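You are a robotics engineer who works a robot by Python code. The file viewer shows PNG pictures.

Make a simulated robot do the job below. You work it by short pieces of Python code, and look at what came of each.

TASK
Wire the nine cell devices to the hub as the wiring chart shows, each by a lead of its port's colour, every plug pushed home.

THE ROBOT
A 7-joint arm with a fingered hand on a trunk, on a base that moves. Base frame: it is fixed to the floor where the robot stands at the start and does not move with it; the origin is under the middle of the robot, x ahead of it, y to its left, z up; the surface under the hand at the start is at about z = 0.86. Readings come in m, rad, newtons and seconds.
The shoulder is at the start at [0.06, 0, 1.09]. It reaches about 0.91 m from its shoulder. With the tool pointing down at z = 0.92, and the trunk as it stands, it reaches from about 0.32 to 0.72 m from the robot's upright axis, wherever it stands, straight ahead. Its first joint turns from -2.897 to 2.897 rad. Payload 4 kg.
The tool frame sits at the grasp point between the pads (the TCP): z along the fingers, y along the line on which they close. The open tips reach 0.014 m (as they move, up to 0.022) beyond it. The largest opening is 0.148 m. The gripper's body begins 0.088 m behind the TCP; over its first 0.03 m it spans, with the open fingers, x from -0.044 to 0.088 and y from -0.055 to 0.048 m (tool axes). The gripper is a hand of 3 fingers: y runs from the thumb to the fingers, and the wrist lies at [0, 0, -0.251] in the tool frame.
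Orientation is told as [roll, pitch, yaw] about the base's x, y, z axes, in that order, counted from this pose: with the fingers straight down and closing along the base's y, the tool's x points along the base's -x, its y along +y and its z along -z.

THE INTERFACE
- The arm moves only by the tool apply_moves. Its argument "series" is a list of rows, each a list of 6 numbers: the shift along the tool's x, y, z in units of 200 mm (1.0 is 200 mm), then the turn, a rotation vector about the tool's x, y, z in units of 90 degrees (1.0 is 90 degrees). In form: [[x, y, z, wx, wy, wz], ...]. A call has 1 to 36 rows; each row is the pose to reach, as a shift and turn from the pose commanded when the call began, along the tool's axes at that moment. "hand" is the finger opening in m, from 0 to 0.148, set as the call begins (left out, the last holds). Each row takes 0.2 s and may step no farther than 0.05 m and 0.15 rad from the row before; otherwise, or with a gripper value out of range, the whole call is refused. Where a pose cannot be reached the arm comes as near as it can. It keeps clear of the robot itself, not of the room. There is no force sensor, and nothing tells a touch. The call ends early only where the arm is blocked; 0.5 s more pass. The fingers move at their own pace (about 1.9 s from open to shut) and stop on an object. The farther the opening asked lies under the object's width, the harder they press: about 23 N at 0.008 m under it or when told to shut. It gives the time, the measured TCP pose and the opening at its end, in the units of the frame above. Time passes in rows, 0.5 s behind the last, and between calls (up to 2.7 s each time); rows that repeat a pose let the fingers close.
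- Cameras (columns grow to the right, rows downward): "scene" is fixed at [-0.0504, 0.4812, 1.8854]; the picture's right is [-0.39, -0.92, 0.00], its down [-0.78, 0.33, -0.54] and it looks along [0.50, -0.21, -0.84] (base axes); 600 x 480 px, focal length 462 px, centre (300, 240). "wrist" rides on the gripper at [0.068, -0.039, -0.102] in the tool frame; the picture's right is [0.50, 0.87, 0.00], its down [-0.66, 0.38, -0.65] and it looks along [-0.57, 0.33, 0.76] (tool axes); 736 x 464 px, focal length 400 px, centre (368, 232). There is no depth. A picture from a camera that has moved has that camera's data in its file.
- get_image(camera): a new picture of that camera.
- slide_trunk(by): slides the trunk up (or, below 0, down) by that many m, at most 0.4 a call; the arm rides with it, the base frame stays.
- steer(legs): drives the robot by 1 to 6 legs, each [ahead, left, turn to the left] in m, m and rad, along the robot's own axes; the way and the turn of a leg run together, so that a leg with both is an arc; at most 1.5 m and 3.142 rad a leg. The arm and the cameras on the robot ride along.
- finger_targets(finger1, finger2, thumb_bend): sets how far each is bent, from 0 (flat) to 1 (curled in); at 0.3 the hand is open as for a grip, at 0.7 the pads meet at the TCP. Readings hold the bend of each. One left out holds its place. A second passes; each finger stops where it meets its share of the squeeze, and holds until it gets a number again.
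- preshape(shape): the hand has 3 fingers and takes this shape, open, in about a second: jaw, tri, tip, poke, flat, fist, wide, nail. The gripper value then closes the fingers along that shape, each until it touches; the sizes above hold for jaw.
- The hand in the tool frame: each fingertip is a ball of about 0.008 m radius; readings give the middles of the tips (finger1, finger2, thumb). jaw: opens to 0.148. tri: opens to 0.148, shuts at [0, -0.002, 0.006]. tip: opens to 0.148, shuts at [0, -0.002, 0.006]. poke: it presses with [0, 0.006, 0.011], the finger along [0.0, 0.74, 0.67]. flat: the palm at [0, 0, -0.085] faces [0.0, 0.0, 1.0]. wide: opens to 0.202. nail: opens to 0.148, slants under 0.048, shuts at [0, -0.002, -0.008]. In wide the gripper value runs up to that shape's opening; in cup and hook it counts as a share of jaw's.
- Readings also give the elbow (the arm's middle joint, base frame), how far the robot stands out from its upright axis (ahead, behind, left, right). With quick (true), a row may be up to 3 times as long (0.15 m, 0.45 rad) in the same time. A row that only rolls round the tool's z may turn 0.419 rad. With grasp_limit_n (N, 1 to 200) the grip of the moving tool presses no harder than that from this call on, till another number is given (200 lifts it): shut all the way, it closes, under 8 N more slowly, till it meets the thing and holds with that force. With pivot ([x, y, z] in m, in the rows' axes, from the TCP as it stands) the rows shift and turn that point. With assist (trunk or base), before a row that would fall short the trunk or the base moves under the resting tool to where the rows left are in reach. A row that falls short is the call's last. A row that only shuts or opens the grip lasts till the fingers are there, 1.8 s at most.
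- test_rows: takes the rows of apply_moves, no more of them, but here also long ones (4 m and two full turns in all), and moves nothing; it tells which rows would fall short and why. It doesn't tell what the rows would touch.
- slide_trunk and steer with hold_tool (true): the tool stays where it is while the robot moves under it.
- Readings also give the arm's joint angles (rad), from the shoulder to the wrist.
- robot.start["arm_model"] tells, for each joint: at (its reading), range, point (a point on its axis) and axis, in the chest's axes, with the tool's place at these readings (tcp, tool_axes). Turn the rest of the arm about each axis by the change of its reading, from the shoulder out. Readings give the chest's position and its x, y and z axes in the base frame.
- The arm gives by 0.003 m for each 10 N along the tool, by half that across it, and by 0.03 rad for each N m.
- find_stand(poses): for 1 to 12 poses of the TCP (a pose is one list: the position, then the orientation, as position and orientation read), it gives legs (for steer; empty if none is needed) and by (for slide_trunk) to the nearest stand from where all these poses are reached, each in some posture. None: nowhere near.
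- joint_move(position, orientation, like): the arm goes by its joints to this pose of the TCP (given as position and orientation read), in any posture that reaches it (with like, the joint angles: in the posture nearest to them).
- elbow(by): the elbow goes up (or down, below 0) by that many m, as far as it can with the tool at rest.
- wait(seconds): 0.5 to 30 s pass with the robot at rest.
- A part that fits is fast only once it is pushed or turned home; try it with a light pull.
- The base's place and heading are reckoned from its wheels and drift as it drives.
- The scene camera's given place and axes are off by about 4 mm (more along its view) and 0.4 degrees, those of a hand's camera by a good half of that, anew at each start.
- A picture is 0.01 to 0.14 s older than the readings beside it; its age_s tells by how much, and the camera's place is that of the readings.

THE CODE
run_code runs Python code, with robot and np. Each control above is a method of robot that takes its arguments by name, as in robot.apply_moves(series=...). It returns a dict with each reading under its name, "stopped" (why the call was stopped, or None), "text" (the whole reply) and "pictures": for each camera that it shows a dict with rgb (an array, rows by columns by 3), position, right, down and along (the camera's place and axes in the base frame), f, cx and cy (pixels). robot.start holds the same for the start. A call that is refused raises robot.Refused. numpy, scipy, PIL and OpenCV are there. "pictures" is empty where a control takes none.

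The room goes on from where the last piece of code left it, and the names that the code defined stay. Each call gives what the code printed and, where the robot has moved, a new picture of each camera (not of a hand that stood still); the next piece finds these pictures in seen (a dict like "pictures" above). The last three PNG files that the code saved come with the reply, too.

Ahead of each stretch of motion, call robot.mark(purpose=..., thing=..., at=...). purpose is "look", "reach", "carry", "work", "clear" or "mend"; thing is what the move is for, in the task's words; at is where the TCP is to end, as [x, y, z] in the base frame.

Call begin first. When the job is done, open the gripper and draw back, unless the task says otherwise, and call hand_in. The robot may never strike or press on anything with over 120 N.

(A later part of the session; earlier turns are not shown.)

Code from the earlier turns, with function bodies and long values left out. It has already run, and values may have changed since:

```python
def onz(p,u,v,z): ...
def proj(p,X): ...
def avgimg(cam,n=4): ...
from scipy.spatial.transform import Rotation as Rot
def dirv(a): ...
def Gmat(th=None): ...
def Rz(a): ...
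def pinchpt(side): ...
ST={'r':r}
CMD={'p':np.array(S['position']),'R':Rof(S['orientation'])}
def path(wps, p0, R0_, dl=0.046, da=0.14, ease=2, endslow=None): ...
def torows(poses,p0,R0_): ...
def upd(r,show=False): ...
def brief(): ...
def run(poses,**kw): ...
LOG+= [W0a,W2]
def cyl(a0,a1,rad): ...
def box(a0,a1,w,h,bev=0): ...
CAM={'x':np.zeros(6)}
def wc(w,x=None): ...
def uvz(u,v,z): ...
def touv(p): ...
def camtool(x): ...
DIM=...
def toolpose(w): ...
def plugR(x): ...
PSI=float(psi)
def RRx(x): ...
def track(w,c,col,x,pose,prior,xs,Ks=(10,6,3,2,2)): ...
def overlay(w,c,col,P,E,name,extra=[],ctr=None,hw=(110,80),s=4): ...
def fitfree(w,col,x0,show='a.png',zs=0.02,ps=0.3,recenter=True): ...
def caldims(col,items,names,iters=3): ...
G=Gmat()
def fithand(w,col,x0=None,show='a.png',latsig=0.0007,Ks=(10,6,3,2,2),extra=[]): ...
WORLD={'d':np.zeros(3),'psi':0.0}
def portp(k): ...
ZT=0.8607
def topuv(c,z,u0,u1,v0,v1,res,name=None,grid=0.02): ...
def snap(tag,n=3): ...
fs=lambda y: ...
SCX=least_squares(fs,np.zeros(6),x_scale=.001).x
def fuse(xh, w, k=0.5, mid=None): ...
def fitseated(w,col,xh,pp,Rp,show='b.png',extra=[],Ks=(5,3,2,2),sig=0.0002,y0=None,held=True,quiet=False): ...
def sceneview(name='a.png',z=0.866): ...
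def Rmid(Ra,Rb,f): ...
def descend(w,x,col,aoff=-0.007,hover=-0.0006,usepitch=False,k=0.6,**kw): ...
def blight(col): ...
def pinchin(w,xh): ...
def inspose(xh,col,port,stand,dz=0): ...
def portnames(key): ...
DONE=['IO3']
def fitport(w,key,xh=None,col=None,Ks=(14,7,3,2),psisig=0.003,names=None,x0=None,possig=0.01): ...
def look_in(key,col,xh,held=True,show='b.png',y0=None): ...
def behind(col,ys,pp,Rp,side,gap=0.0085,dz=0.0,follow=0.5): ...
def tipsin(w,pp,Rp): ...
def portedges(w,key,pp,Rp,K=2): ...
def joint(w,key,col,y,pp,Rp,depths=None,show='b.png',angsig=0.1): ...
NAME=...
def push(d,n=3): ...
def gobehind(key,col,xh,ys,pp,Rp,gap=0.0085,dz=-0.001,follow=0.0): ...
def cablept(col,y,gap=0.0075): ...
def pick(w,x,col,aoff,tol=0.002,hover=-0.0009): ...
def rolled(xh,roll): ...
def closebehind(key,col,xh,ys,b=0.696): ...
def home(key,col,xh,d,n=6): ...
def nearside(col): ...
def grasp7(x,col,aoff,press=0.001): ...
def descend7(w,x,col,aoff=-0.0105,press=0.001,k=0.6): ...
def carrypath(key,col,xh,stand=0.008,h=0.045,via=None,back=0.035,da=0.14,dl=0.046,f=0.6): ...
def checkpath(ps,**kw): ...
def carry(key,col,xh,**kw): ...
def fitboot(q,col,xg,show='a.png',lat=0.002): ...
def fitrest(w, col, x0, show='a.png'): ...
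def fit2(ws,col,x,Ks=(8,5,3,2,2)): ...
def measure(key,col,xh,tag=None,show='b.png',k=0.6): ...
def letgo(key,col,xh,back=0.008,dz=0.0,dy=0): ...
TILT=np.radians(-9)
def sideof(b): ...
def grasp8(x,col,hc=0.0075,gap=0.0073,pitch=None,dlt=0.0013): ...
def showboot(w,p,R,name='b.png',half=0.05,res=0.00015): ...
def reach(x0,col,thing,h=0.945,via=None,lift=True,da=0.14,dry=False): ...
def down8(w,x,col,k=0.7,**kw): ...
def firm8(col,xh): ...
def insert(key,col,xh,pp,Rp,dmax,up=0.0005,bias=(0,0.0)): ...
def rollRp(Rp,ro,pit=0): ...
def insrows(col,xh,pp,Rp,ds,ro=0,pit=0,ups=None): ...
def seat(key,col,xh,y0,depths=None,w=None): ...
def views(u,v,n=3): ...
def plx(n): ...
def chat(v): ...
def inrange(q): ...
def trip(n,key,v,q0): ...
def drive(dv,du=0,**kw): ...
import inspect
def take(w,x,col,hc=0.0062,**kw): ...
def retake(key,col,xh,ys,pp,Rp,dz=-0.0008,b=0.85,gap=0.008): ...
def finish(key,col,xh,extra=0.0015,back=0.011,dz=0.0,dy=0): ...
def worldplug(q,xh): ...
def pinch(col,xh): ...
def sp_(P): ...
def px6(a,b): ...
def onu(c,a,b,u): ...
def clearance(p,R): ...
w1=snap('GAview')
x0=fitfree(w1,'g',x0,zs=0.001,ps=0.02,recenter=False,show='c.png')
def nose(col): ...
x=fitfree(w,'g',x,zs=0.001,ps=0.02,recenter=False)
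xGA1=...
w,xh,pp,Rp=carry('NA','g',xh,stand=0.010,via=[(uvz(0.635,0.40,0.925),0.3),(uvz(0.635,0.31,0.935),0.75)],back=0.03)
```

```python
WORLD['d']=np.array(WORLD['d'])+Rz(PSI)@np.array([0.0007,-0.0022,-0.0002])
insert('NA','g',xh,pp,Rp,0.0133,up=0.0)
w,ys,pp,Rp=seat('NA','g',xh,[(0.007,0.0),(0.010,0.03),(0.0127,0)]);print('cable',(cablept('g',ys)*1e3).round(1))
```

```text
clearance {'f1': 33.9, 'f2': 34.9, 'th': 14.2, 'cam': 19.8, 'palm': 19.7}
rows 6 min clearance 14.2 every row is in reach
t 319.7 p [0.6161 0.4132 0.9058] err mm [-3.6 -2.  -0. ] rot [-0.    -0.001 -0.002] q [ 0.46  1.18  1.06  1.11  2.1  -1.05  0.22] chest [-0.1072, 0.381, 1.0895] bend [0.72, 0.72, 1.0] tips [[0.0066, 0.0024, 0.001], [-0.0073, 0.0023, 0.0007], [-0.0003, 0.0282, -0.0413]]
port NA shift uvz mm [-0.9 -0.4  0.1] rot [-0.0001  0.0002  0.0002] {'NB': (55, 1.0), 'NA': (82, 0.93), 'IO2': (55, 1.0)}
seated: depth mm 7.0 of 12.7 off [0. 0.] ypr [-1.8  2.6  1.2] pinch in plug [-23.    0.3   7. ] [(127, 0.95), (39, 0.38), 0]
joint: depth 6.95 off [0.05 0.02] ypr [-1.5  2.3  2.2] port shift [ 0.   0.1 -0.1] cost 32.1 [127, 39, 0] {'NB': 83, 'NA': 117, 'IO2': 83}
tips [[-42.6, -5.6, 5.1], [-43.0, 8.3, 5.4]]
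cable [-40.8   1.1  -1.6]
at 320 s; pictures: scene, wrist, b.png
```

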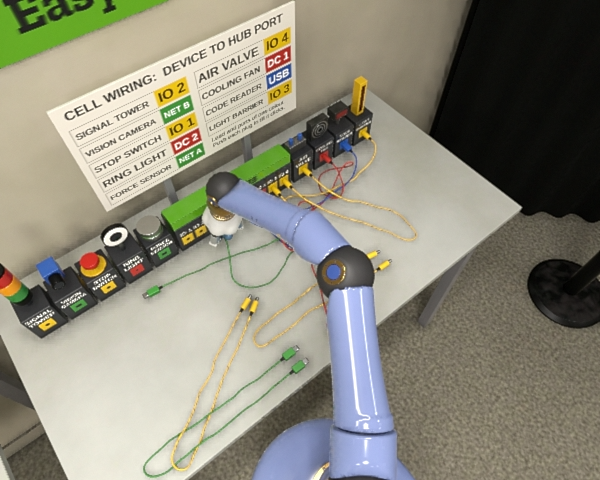

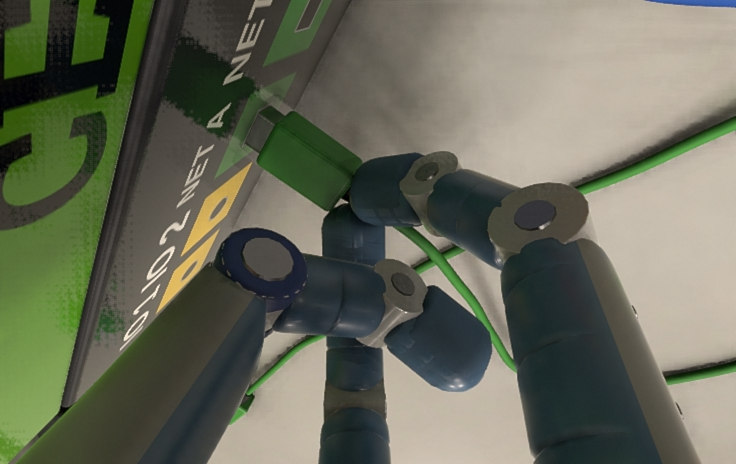

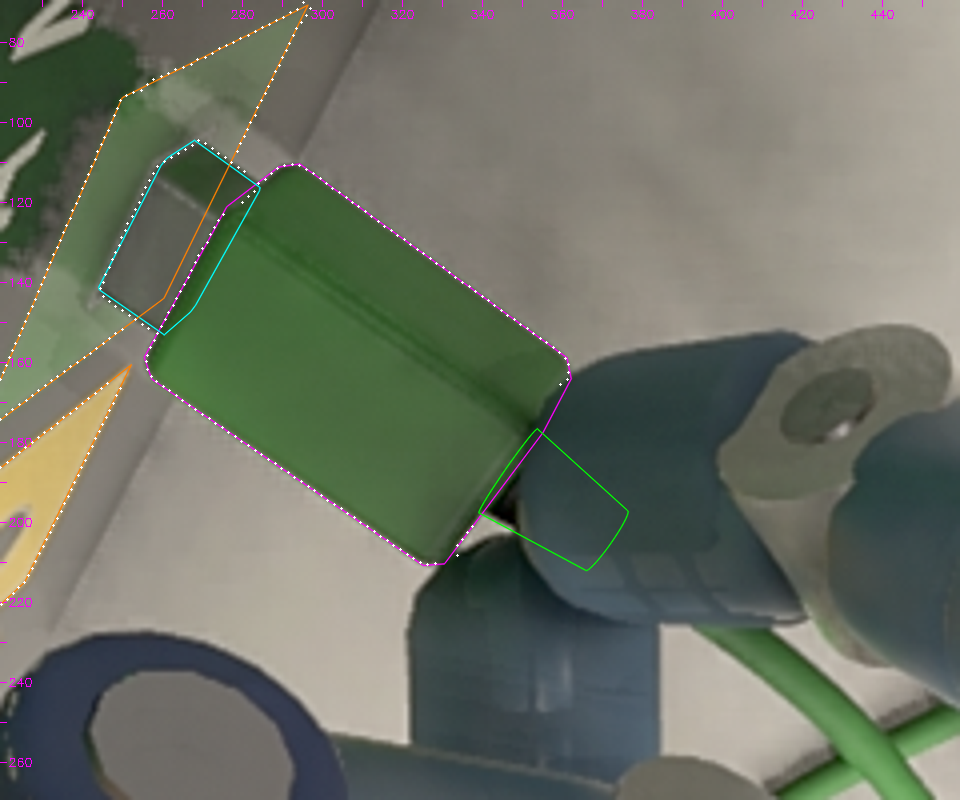

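```python
w,ys,pp,Rp=home('NA','g',xh,[0.0100,-0.0008,0.0017],5)
```

```text
t 320.9 p [0.6254 0.4151 0.9081] err mm [-4.2 -1.9  0.6] rot [ 0.001  0.002 -0.003] q [ 0.42  1.2   1.06  1.04  2.1  -1.09  0.18] chest [-0.1077, 0.3809, 1.0895] bend [0.71, 0.71, 1.0] tips [[0.0059, 0.005, 0.0019], [-0.008, 0.0052, 0.0026], [0.0, 0.0274, -0.039]]
port NA shift uvz mm [-1.5  1.2  1.5] rot [-0.0001  0.0002  0.0004] {'NB': (72, 0.97), 'NA': (67, 0.97), 'IO2': (28, 1.0)}
seated: depth mm 12.2 of 12.7 off [ 0. -0.] ypr [-1.8  3.1  0.1] pinch in plug [-21.4  -0.    7. ] [(94, 0.96), 0, 0]
joint: depth 12.36 off [-0.01 -0.02] ypr [-1.   1.8  2.8] port shift [ 0.   0.1 -0.1] cost 18.7 [94, 0, 0] {'NB': 108, 'NA': 98, 'IO2': 42}
tips [[-35.8, -5.9, 5.6], [-36.2, 8.0, 4.9]]
cable [-35.4   0.6  -1.1]
at 321 s; pictures: scene, wrist, b.png
```

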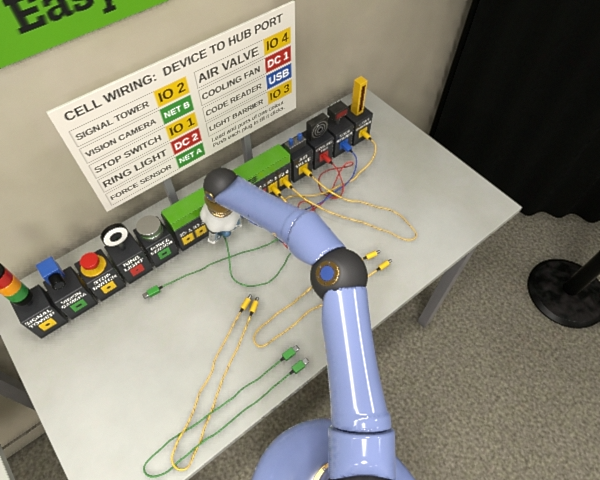

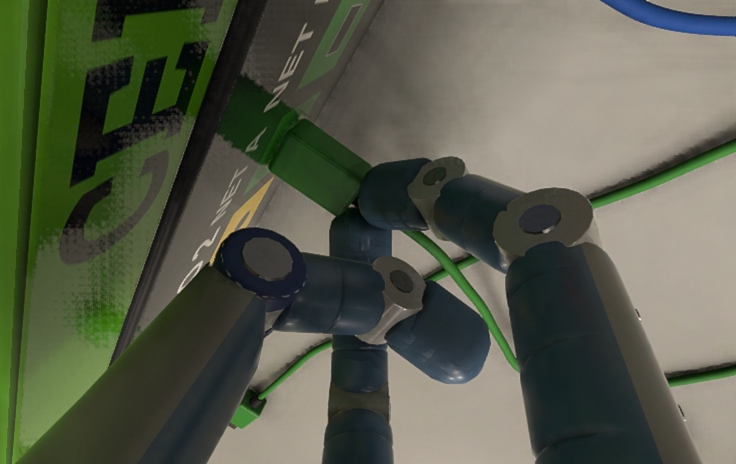

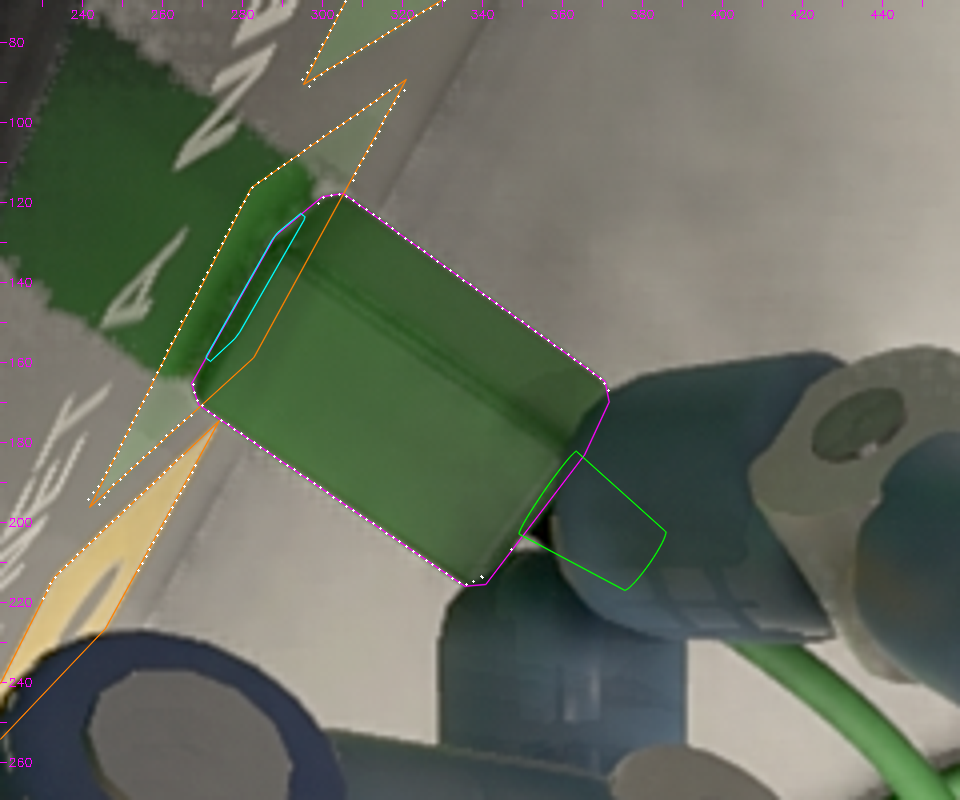

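```python
w,ys,pp,Rp=finish('NA','g',xh,extra=0.0015,back=0.009,dz=-0.001)
sc=sceneview('c.png')
```

```text
t 321.9 p [0.6198 0.414  0.9052] err mm [-1.1 -0.7 -1.3] rot [-0.002 -0.002 -0.001] q [ 0.45  1.18  1.06  1.1   2.1  -1.06  0.21] chest [-0.1073, 0.3809, 1.0899] bend [0.72, 0.72, 1.0] tips [[0.0067, 0.0002, 0.0013], [-0.0074, -0.0001, 0.001], [0.0, 0.0274, -0.039]]
t 322.9 p [0.6217 0.4143 0.9071] err mm [ 0.8 -0.4  0.6] rot [-0.    -0.001 -0.001] q [ 0.45  1.18  1.06  1.09  2.1  -1.06  0.21] chest [-0.1073, 0.381, 1.0899] bend [0.65, 0.65, 1.0] tips [[0.0163, 0.0089, 0.0055], [-0.0163, 0.0081, 0.0056], [-0.0005, 0.0275, -0.0412]]
port NA shift uvz mm [-0.5 -0.4  1. ] rot [-0.0002  0.0005  0.0001] {'NB': (61, 1.0), 'NA': (71, 0.96), 'IO2': (40, 1.0)}
seated: depth mm 12.5 of 12.7 off [0. 0.] ypr [-1.5  2.1  1.9] pinch in plug [-28.9  -0.4  -0. ] [(108, 0.94), 0, (38, 0.76)]
joint: depth 12.47 off [0.02 0.  ] ypr [-0.7  0.9  4.6] port shift [ 0.   0.  -0.1] cost 23.9 [109, 0, 38] {'NB': 91, 'NA': 102, 'IO2': 58}
tips [[-42.8, -15.6, -1.5], [-43.0, 17.0, -1.5]]
at 323 s; pictures: scene, wrist, b.png, c.png
```

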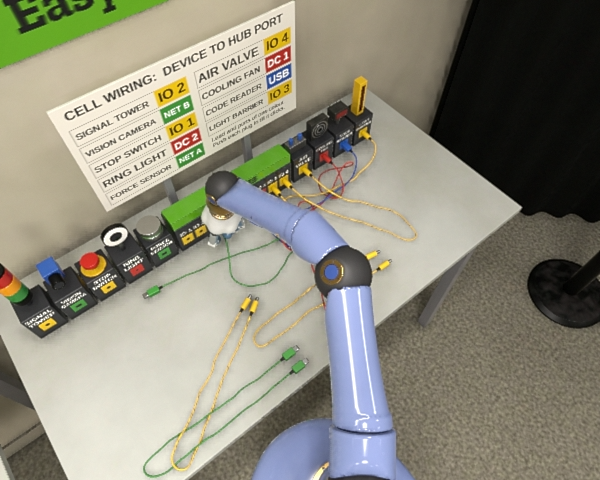

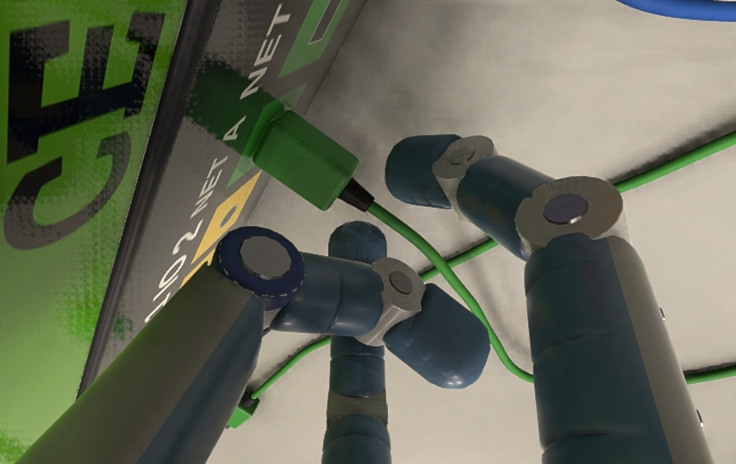

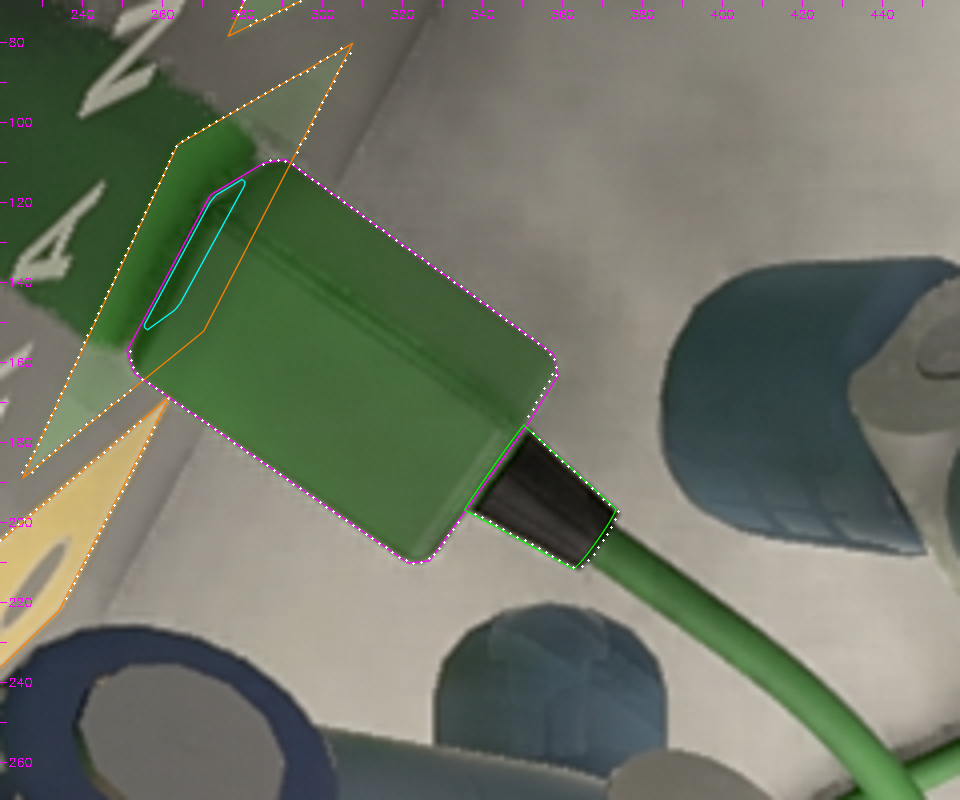

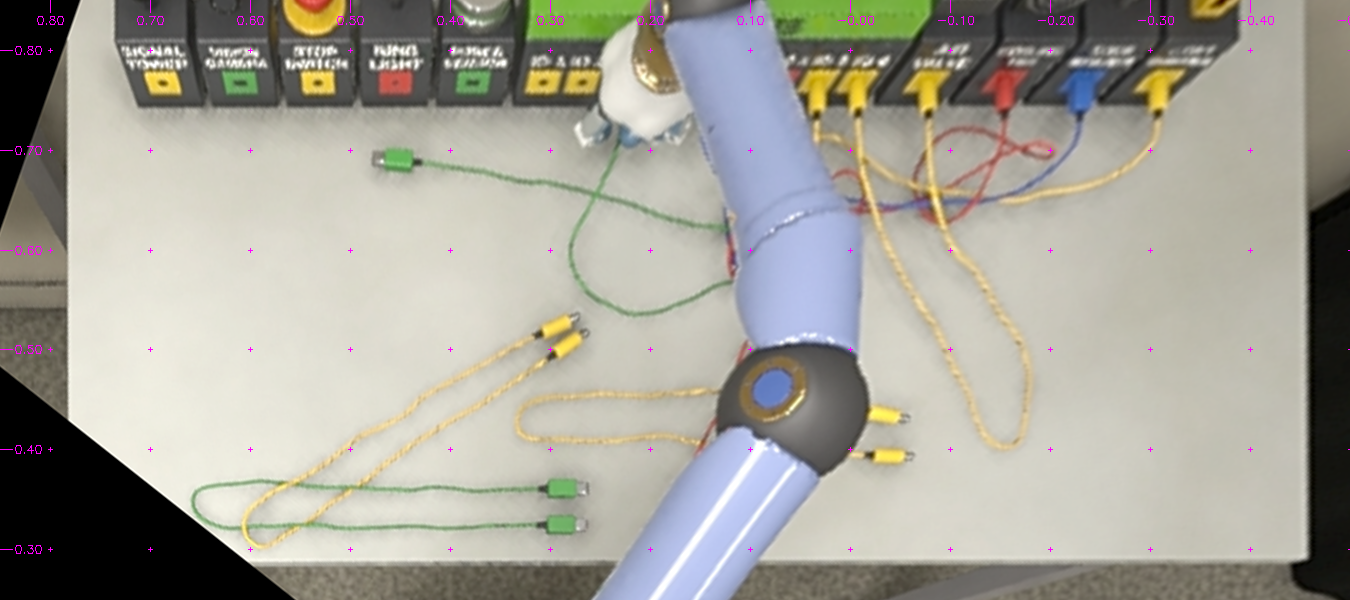

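```python
DONE.append('NA')
for ub in(0.665,0.655,0.645):
    print(ub,[(g,min(clearance(*grasp8(np.r_[uvz(ub,0.43,ZT+0.0065)+0.021*dirv(PSI+np.radians(g)),PSI+np.radians(g),0,0],'g')).values())) for g in(20,35,50,65,80)])
xs0=np.r_[0,0,0,PSI,0,0];Rs_=RRx(np.r_[0,0,0,PSI+np.radians(0),TILT,0])@Gmat().T
tipL=np.array([-0.0155,0.0085,0.006])
def swp(u,v,h,R=Rs_): return uvz(u,v,ZT+0.0090+h)-R@tipL,R
print(touv(swp(0.698,0.4215,0)[0]),clearance(*swp(0.698,0.4215,0)))
print('pick z',grasp8(xGA1,'g',hc=0.0078)[0][2],swp(0.698,0.4215,0)[0][2])
sc=wc(avgimg('scene',4),SCX);topuv(sc,0.867,0.60,0.74,0.33,0.53,0.0002,'a.png',0.02);0
```

```text
0.665 [(20, 42.6), (35, 30.8), (50, 19.9), (65, 8.2), (80, 6.4)]
0.655 [(20, 51.6), (35, 39.8), (50, 28.5), (65, 16.6), (80, 11.2)]
0.645 [(20, 60.9), (35, 48.7), (50, 37.6), (65, 24.7), (80, 18.8)]
[0.7038 0.406  0.8783] {'f1': 36.9, 'f2': 36.9, 'th': 21.0, 'cam': 23.4, 'palm': 31.4}
pick z 0.8771909737840431 0.8783476101301183
at 323 s; pictures: a.png
```

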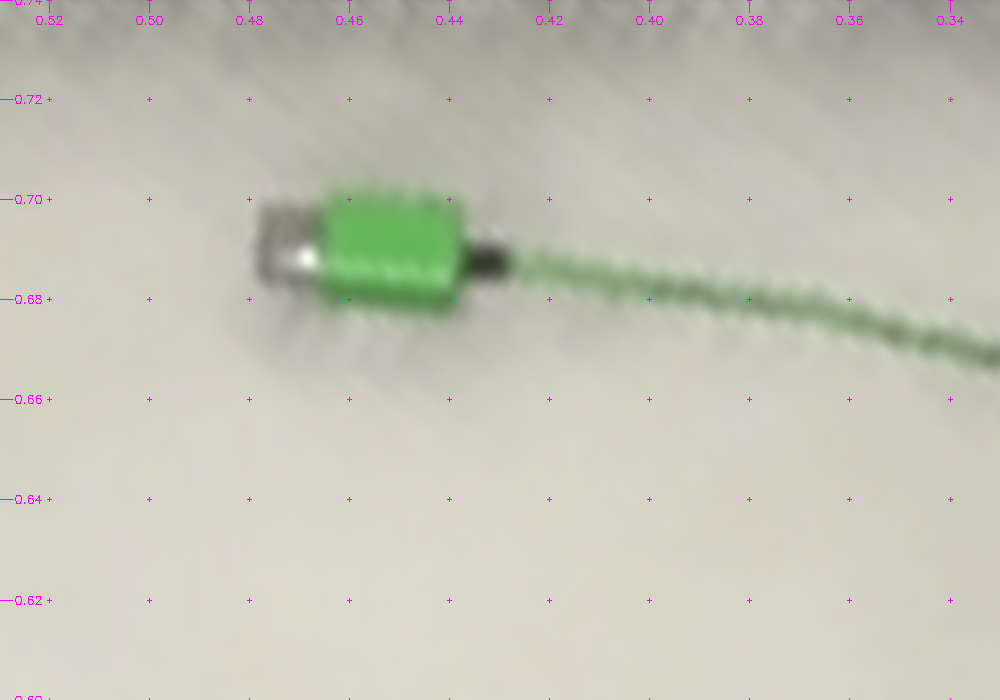

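```python
def Ryaw(g): return RRx(np.r_[0,0,0,PSI+np.radians(g),TILT,0])@Gmat().T
U=dirv(PSI+WORLD['psi']);p0,R0_=CMD['p'],CMD['R']
a0=swp(0.699,0.4255,0.0011,Ryaw(0))
ps=path([(p0-0.012*U+[0,0,0.024],R0_),(uvz(0.692,0.32,0.935),Ryaw(0)),(a0[0]+[0,0,0.018],Ryaw(0)),a0],p0,R0_,endslow=2)
ps+=[swp(u,0.4255+dv,0.0011,Ryaw(g)) for u,dv,g in((0.692,0,1),(0.681,0.001,6),(0.669,0.002,13),(0.660,0.003,19))]
xe=np.r_[uvz(0.652,0.434,ZT+0.0065)+0.021*dirv(PSI+np.radians(45)),PSI+np.radians(45),0,0];pe,Re=grasp8(xe,'g')
pre=pe-0.016*dirv(xe[3])+[0,0,0.030]
ps2=path([(ps[-1][0]+0.001*U+[0,0,0.016],Ryaw(24)),(pre,Re)],*ps[-1],ease=1,dl=0.03)
print(len(ps),len(ps2),touv(ps[-1][0]),touv(pre))
if checkpath(ps+ps2):
    robot.mark(purpose='reach',thing='green plug for the force sensor',at=list(map(float,pe)))
    run(ps+ps2);w=snap('pre');sc=wc(avgimg('scene',4),SCX);topuv(sc,0.867,0.60,0.74,0.33,0.53,0.0002,'c.png',0.02)
```

```text
12 5 [0.6705 0.4157 0.8794] [0.643  0.425  0.9069]
rows 17 min clearance 18.4 every row is in reach
t 326.9 p [0.5072 0.5788 0.9084] err mm [-1.7 -0.1  1.5] rot [-0.001  0.002 -0.002] q [ 0.48  1.17  1.26  1.53  2.06 -0.94 -0.14] chest [-0.1073, 0.381, 1.0904] bend [0.65, 0.65, 1.0] tips [[0.0154, 0.009, 0.0056], [-0.016, 0.0092, 0.0059], [0.0002, 0.0293, -0.0391]]
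at 327 s; pictures: scene, wrist, c.png
```

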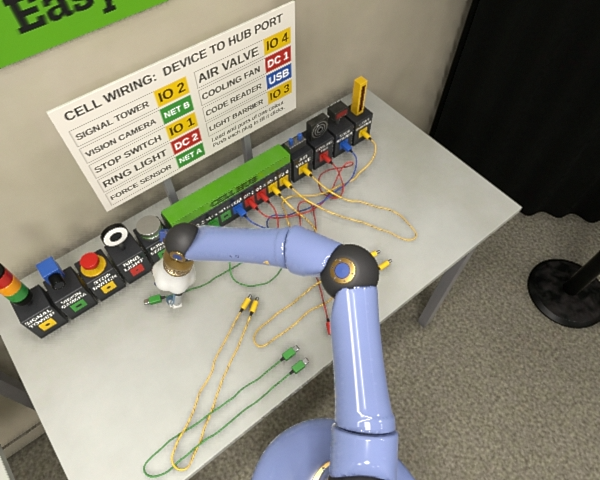

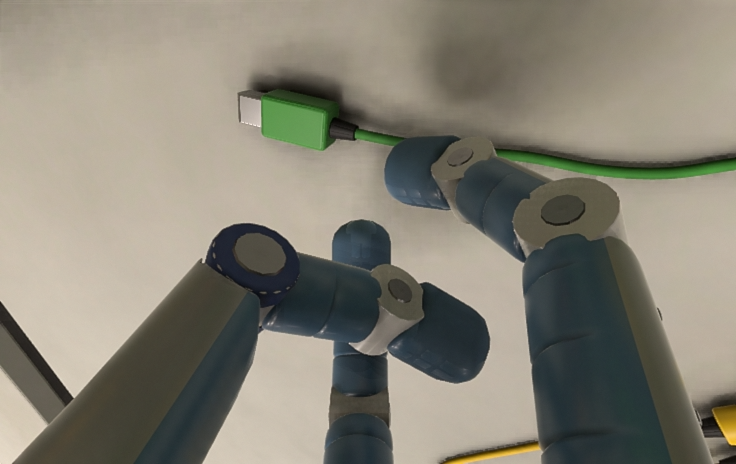

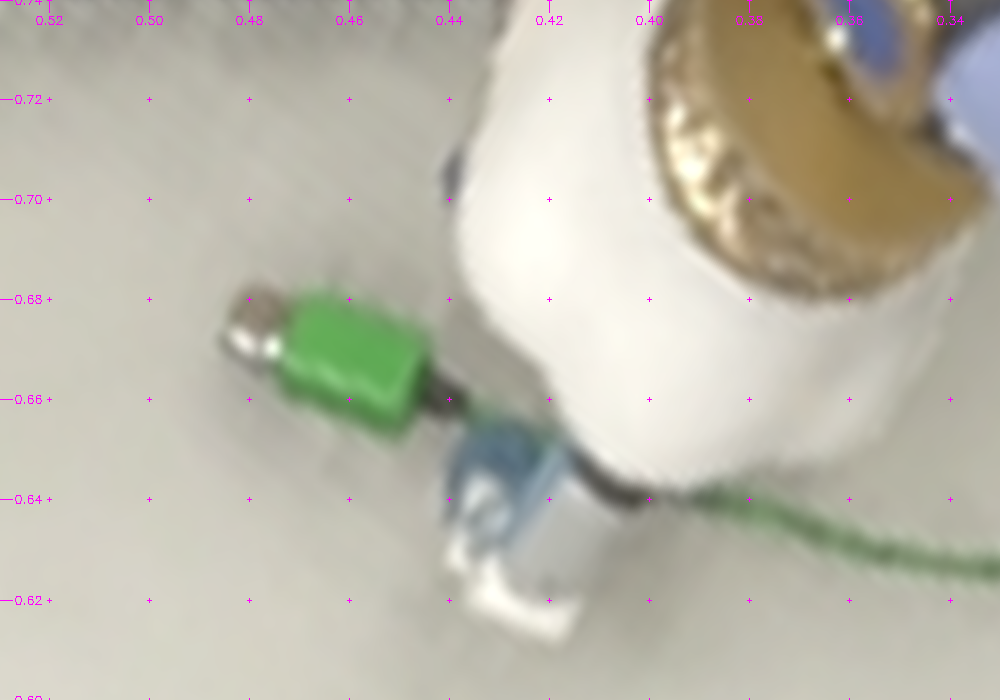

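```python
c=wc(w);pc=onz(c,300,119,ZT+0.0065);pb=onz(c,357,133,ZT+0.0065);d=pc-pb
x0=np.r_[pc,np.arctan2(d[1],d[0]),0,0]
x=fitfree(w,'g',x0,zs=0.001,ps=0.02,recenter=False);print(touv(x[:3]),np.degrees(x[3]-PSI))
p,R=grasp8(x,'g',hc=0.0062,gap=0.0075);showboot(w,p,R);print(touv(p),clearance(p,R))
```

```text
plug g [0.5209 0.6182 0.867 ] above rest mm -0.1 yaw 1.465 pitch,roll deg [-0.2  0.3] [(105, 0.95), (37, 0.86), (25, 0.76)]
[0.6649 0.4598 0.867 ] 68.71950144678223
[0.6584 0.4432 0.8756] {'f1': 48.7, 'f2': 92.7, 'th': 71.1, 'cam': 11.7, 'palm': 47.4}
at 327 s; pictures: a.png, b.png
```

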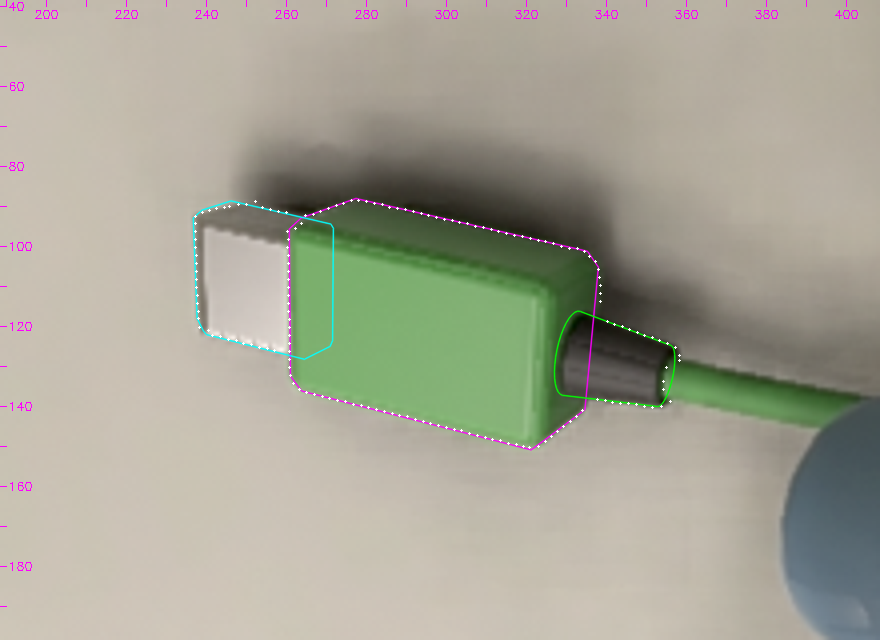

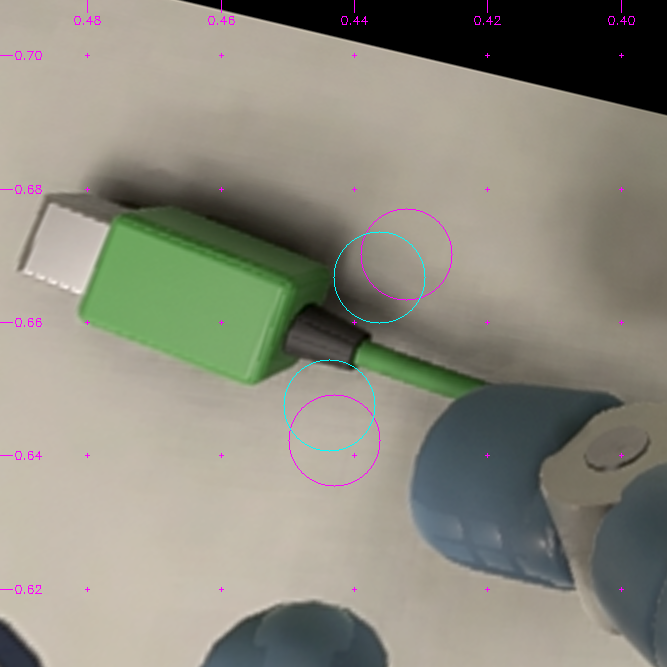

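```python
def pinch(col,xh):
    upd(robot.finger_targets(finger1=0.85,finger2=0.85));T=np.array(ST['r']['fingertips'])
    if T[:2,1].mean()>0.0028 or T[0,0]-T[1,0]>0.0176: print('weak',T[:2].tolist());return firm8(col,xh)
    brief();q=snap('firm');T=np.array(q['r']['fingertips']);mid=(T[0]+T[1])/2
    x=xh.copy();x[:3]=mid+plugR(xh)@np.array([DIM[col]['L']/2+0.0075,0,-0.004])
    return q,fitboot(q,col,x)
def take(w,x,col,hc=0.0062,dyaw=0,k=0.7,**kw):
    xm=x.copy();xm[3]+=dyaw;xm[:3]+=0.021*(dirv(xm[3])-dirv(x[3]))
    p,R=grasp8(xm,col,hc=hc,**kw);tp,tR=toolpose(w);p=p+(w['cp']-tp)*k
    ps=path([(p-0.002*dirv(x[3])+[0,0,0.015],R),(p,R)],CMD['p'],CMD['R'],dl=0.02,ease=1,endslow=3)
    if not checkpath(ps): raise RuntimeError('path')
    run(ps)
    q=snap('at');tp,tR=toolpose(q);e=Rot.from_matrix(Gmat().T@tR.T@RRx(x)).as_euler('ZYX')
    xh=fitboot(q,col,np.r_[tR.T@(x[:3]-tp),e[0],-e[1],e[2]],lat=0.01)
    fc=(plugR(xh).T@(pinchpt(0.0103)-xh[:3])*1e3);print('first contact at',fc.round(1))
    if not(-24.5<fc[0]<-19.5 and abs(fc[1])<2.5 and -1.5<fc[2]<3.6): print('CHECK');return q,xh
    return pinch(col,xh)
q,xh=take(w,x,'g',dyaw=-0.06,gap=0.0074,hc=0.0058)
```

```text
rows 6 min clearance 12.1 every row is in reach
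t 328.5 p [0.5212 0.5989 0.8768] err mm [ 0.7 -1.8  2.6] rot [-0.004 -0.003 -0.002] q [ 0.39  1.33  1.3   1.31  2.08 -1.07 -0.61] chest [-0.1069, 0.3799, 1.0916] bend [0.66, 0.66, 1.0] tips [[0.0149, 0.0083, 0.0048], [-0.0153, 0.0076, 0.0053], [0.0002, 0.0293, -0.0391]]
hand: centre(G) mm [20.1  1.2 -6.1] ypr [3.3 9.6 0.2] pinch in plug mm [-24.5   0.4   1.9] half gap 15.1 tip(G) [46.2  2.7 -1.7] [(132, 0.92), (54, 0.74), (29, 0.76)]
first contact at [-22.3   0.1   1.7]
weak [[0.009, 0.0042, 0.0032], [-0.0087, 0.0021, 0.0025]]
t 330.8 p [0.5204 0.6007 0.8752] err mm [-0.1  0.   1. ] rot [-0.004 -0.001 -0.003] q [ 0.38  1.33  1.3   1.31  2.08 -1.07 -0.61] chest [-0.1065, 0.3802, 1.0915] bend [0.71, 0.72, 1.0] tips [[0.0086, 0.0001, 0.0015], [-0.0068, -0.0008, 0.0008], [0.0002, 0.0282, -0.0414]]
hand: centre(G) mm [25.4 -0.2 -2.2] ypr [-3.4 12.7  9. ] pinch in plug mm [-23.6  -1.    6.9] half gap 7.7 tip(G) [51.3 -1.8  3.7] [(124, 0.91), (58, 0.91), (5, 0.4)]
at 331 s; pictures: scene, wrist, a.png
```

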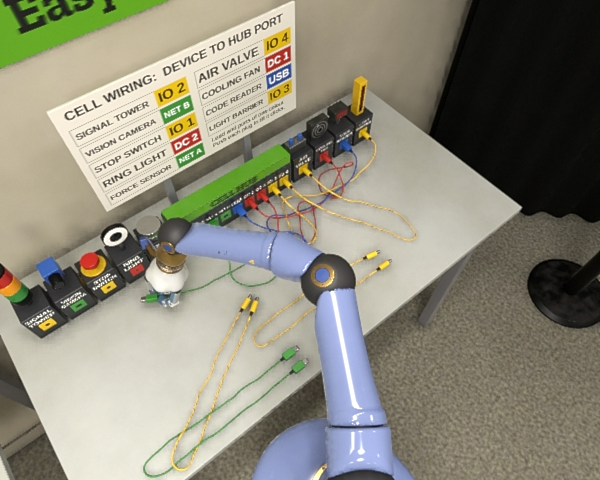

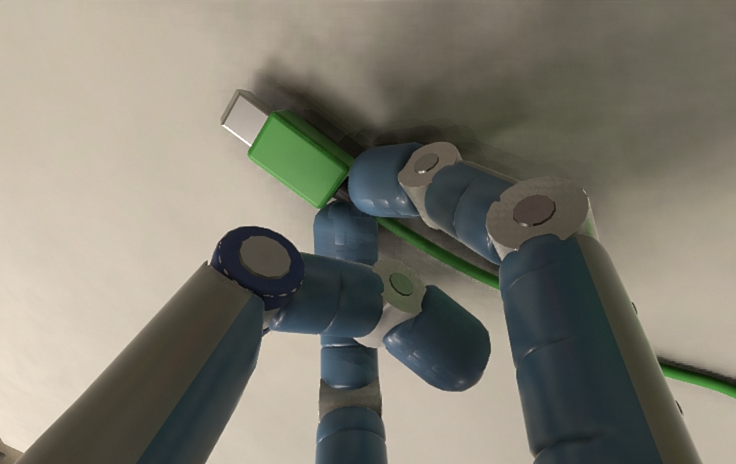

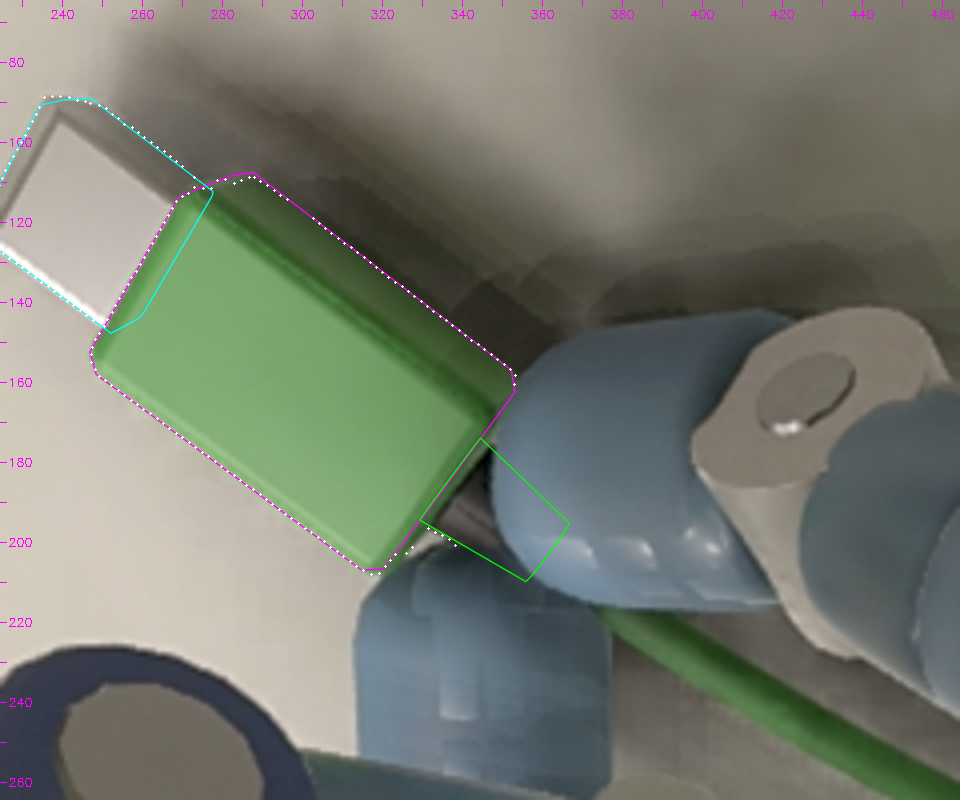

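```python
def topface(col):
    d=DIM[col];b=d['bv'];h=d['L']/2-b;w_=d['W']/2-b;z=d['H']/2
    return np.array([[-h,-w_,z],[h,-w_,z],[h,w_,z],[-h,w_,z]])
def nosetop(col):
    d=DIM[col];f=d['L']/2;e=f+d['nl']-d['nb'];w_=d['nw']/2-0.0005;z=d['nh']/2
    return np.array([[f,-w_,z],[e,-w_,z],[e,w_,z],[f,w_,z]])
def fitroll(q,col,x0,lat=0.002,show='a.png',rs=0.5):
    ct=camtool(CAM['x']);T=np.array(q['r']['fingertips']);mid=(T[0]+T[1])/2
    pose=lambda x:(lambda m:m@plugR(x).T+x[:3])
    pri=lambda x:np.r_[(plugR(x).T@(mid-x[:3]))[1]/lat*2,x[3]/0.15,x[5]/rs]
    best=None
    for dr in(0,0.12,-0.12):
        x=x0.copy();x[5]+=dr
        x,E,st=track(q,ct,col,x,pose,pri,[.001]*3+[.05]*3,(4,3,2,2))
        sc=sum(s_[0]*s_[1]**2 for s_ in st if s_);print(np.degrees(x[3:]).round(1),(G.T@x[:3]*1e3).round(1),st)
        if best is None or sc>best[0]: best=(sc,x,E)
    _,x,E=best
    print('pinch in plug',(plugR(x).T@(mid-x[:3])*1e3).round(1))
    if show: overlay(q,ct,col,pose(x),E,show,[proj(ct,pose(x)(topface(col))),proj(ct,pose(x)(nosetop(col)))],ctr=(300,150),hw=(100,80))
    return x
xr=fitroll(q,'g',xh)
qq=[a for a in LOG if a['tag']=='NA'][-1];_=fitroll(qq,'g',np.r_[G@np.array([25.7,-0.7,-0.9])*1e-3,np.radians([-1.8,13.7,0.6])],show='c.png')
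```

```text
[-2.4 11.3 15.7] [24.1 -1.7 -0.1] [(127, 0.94), (58, 0.93), (4, 0.75)]
[-2.4 11.3 15.7] [24.2 -1.7 -0.1] [(127, 0.94), (58, 0.93), (4, 0.75)]
[-2.4 11.3 15.7] [24.2 -1.7 -0.1] [(127, 0.95), (58, 0.93), (4, 0.75)]
pinch in plug [-23.    0.9   3.8]
[-1.8 13.7  1.4] [25.7 -0.7 -0.9] [(133, 0.99), (60, 0.38), (1, 1.0)]
[-1.8 13.7  1.4] [25.7 -0.7 -0.9] [(133, 0.99), (60, 0.38), (1, 1.0)]
[-1.8 13.7  1.4] [25.7 -0.7 -0.9] [(133, 0.99), (60, 0.38), (1, 1.0)]
pinch in plug [-23.5  -0.2   6.9]
at 331 s; pictures: a.png, c.png
```

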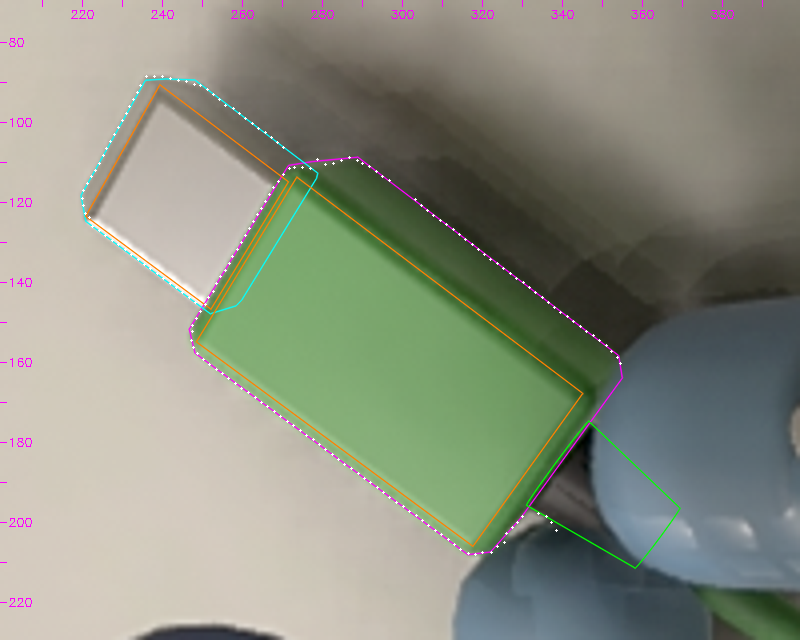

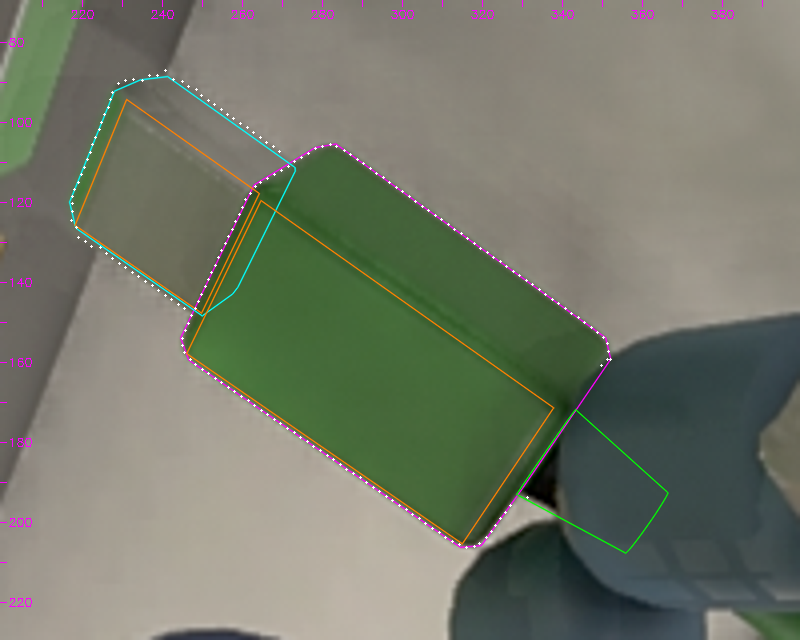

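```python
src=inspect.getsource(fithand).replace("else 0.06)*2]","else (0.06 if col=='b' else 0.6))*2]");exec(src)
src=inspect.getsource(fitboot).replace("else 0.1)*2]","else 0.6)*2]");exec(src)
xh=fuse(xr,q,0.6);xh[5]=np.radians(14.5)
print(clearance(*inspose(xh,'g',portp('FS'),-0.0128-0.005)))
P,Rr=inspose(xh,'g',portp('FS'),0.009);print(touv(P))
print(robot.test_rows(series=torows([inspose(xh,'g',portp('FS'),-0.022)],CMD['p'],CMD['R']))['text'][:300])
ps=path([(CMD['p']+[0,0,0.02],Rmid(CMD['R'],Rr,0.05)),(uvz(0.655,0.415,0.912),Rmid(CMD['R'],Rr,0.55)),(P-0.018*U+[0,0,0.005],Rmid(CMD['R'],Rr,0.95)),(P,Rr)],CMD['p'],CMD['R'],endslow=3)
if checkpath(ps):
    robot.mark(purpose='carry',thing='green plug to '+NAME['FS'],at=list(map(float,P)))
    run(ps);w,xh,pp,Rp=measure('FS','g',xh);_=fitroll(w,'g',xh)
```

```text
{'f1': 29.3, 'f2': 30.6, 'th': 11.9, 'cam': 31.7, 'palm': 30.5}
[0.6842 0.3818 0.9054]
every row is in reach
fingertips at the last pose, as now bent (base frame): [[0.593, 0.548, 0.906], [0.589, 0.563, 0.904], [0.55, 0.551, 0.935]]
rows 11 min clearance 21.5 every row is in reach
t 333.4 p [0.5606 0.5484 0.9057] err mm [0.6 0.4 0.3] rot [-0.001  0.006  0.   ] q [ 0.17  1.03  0.93  1.38  1.87 -1.05  0.72] chest [-0.1065, 0.3801, 1.0916] bend [0.71, 0.73, 1.0] tips [[0.0087, 0.0006, 0.0021], [-0.0068, -0.0008, 0.0008], [-0.0006, 0.027, -0.0413]]
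hand: centre(G) mm [24.5 -1.7 -1.7] ypr [-2.6  9.1 16. ] pinch in plug mm [-23.3   0.9   4.1] half gap 7.8 tip(G) [50.7 -2.9  2.5] [(128, 0.95), (57, 0.88), (4, 1.0)]
port FS shift uvz mm [0.2 0.1 0.8] rot [-0.0002  0.0005 -0.0004] {'FS': (98, 1.0), 'RL': (85, 1.0), 'SS': (76, 1.0)}
tip from socket (in, left, up) mm [-9.2  -0.92 -2.64] ypr [-0.8 -2.5  1.5]
[-2.7  9.2 16. ] [24.5 -1.7 -1.7] [(128, 0.95), (57, 0.88), (4, 1.0)]
[-2.7  9.2 16. ] [24.5 -1.7 -1.7] [(128, 0.95), (57, 0.88), (4, 1.0)]
[-2.7  9.2 16. ] [24.5 -1.7 -1.7] [(128, 0.95), (57, 0.88), (4, 1.0)]
pinch in plug [-23.3   0.9   4.2]
at 333 s; pictures: scene, wrist, b.png, a.png
```

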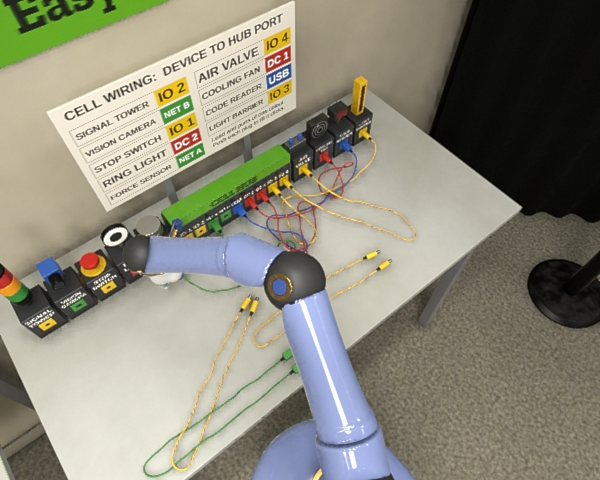

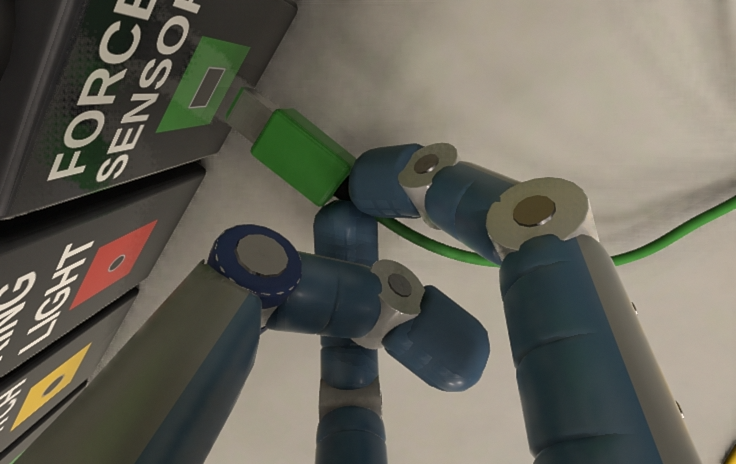

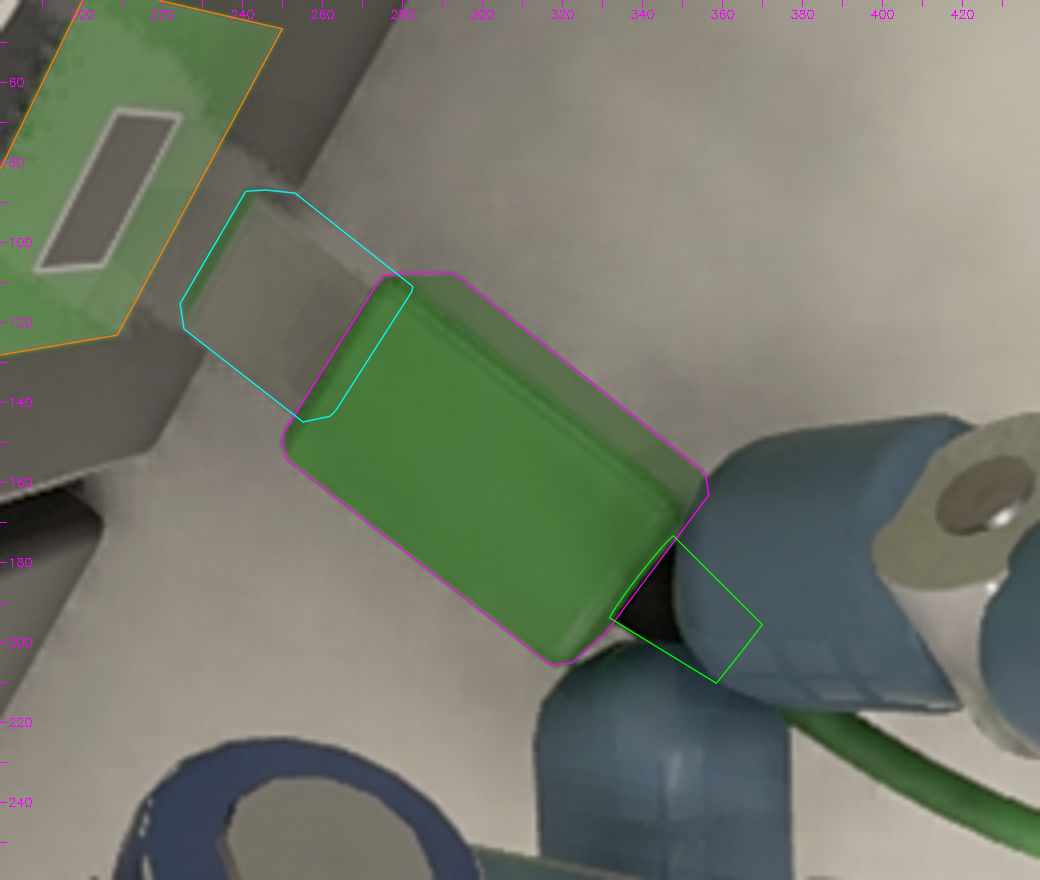

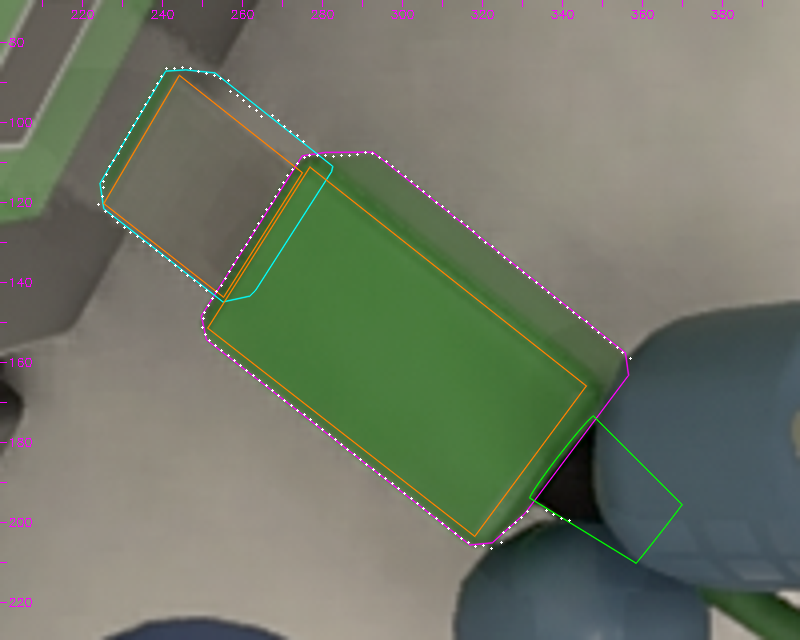

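```python
xh[5]=np.radians(15.3)
insert('FS','g',xh,pp,Rp,0.0140,up=0.0)
w,ys,pp,Rp=seat('FS','g',xh,[(0.007,0.0),(0.010,0.03),(0.0127,0)]);print('cable',(cablept('g',ys)*1e3).round(1))
```

```text
clearance {'f1': 32.8, 'f2': 34.2, 'th': 17.9, 'cam': 38.9, 'palm': 38.3}
rows 6 min clearance 17.9 every row is in reach
t 335.0 p [0.5787 0.5545 0.9082] err mm [-3.3  0.2  2.2] rot [ 0.     0.008 -0.003] q [ 0.14  1.05  0.92  1.32  1.83 -1.03  0.71] chest [-0.1072, 0.3799, 1.0916] bend [0.71, 0.72, 1.0] tips [[0.0077, 0.003, 0.0025], [-0.0067, 0.003, 0.0021], [0.0004, 0.0267, -0.0415]]
port FS shift uvz mm [-1.7  0.7  0. ] rot [-0.     -0.      0.0002] {'FS': (53, 1.0)}
seated: depth mm 6.9 of 12.7 off [-0. -0.] ypr [1.  1.2 1.3] pinch in plug [-21.9   1.4   6.4] [(120, 0.95), (36, 1.0), 0]
joint: depth 6.92 off [-0.04  0.01] ypr [1.  1.2 1.5] port shift [-0.  -0.   0.1] cost 16.4 [120, 36, 0] {'FS': 77, 'RL': 10}
tips [[-41.2, -6.5, 7.1], [-42.0, 7.5, 3.8]]
cable [-40.9  -0.7  -0.9]
at 335 s; pictures: scene, wrist, b.png
```

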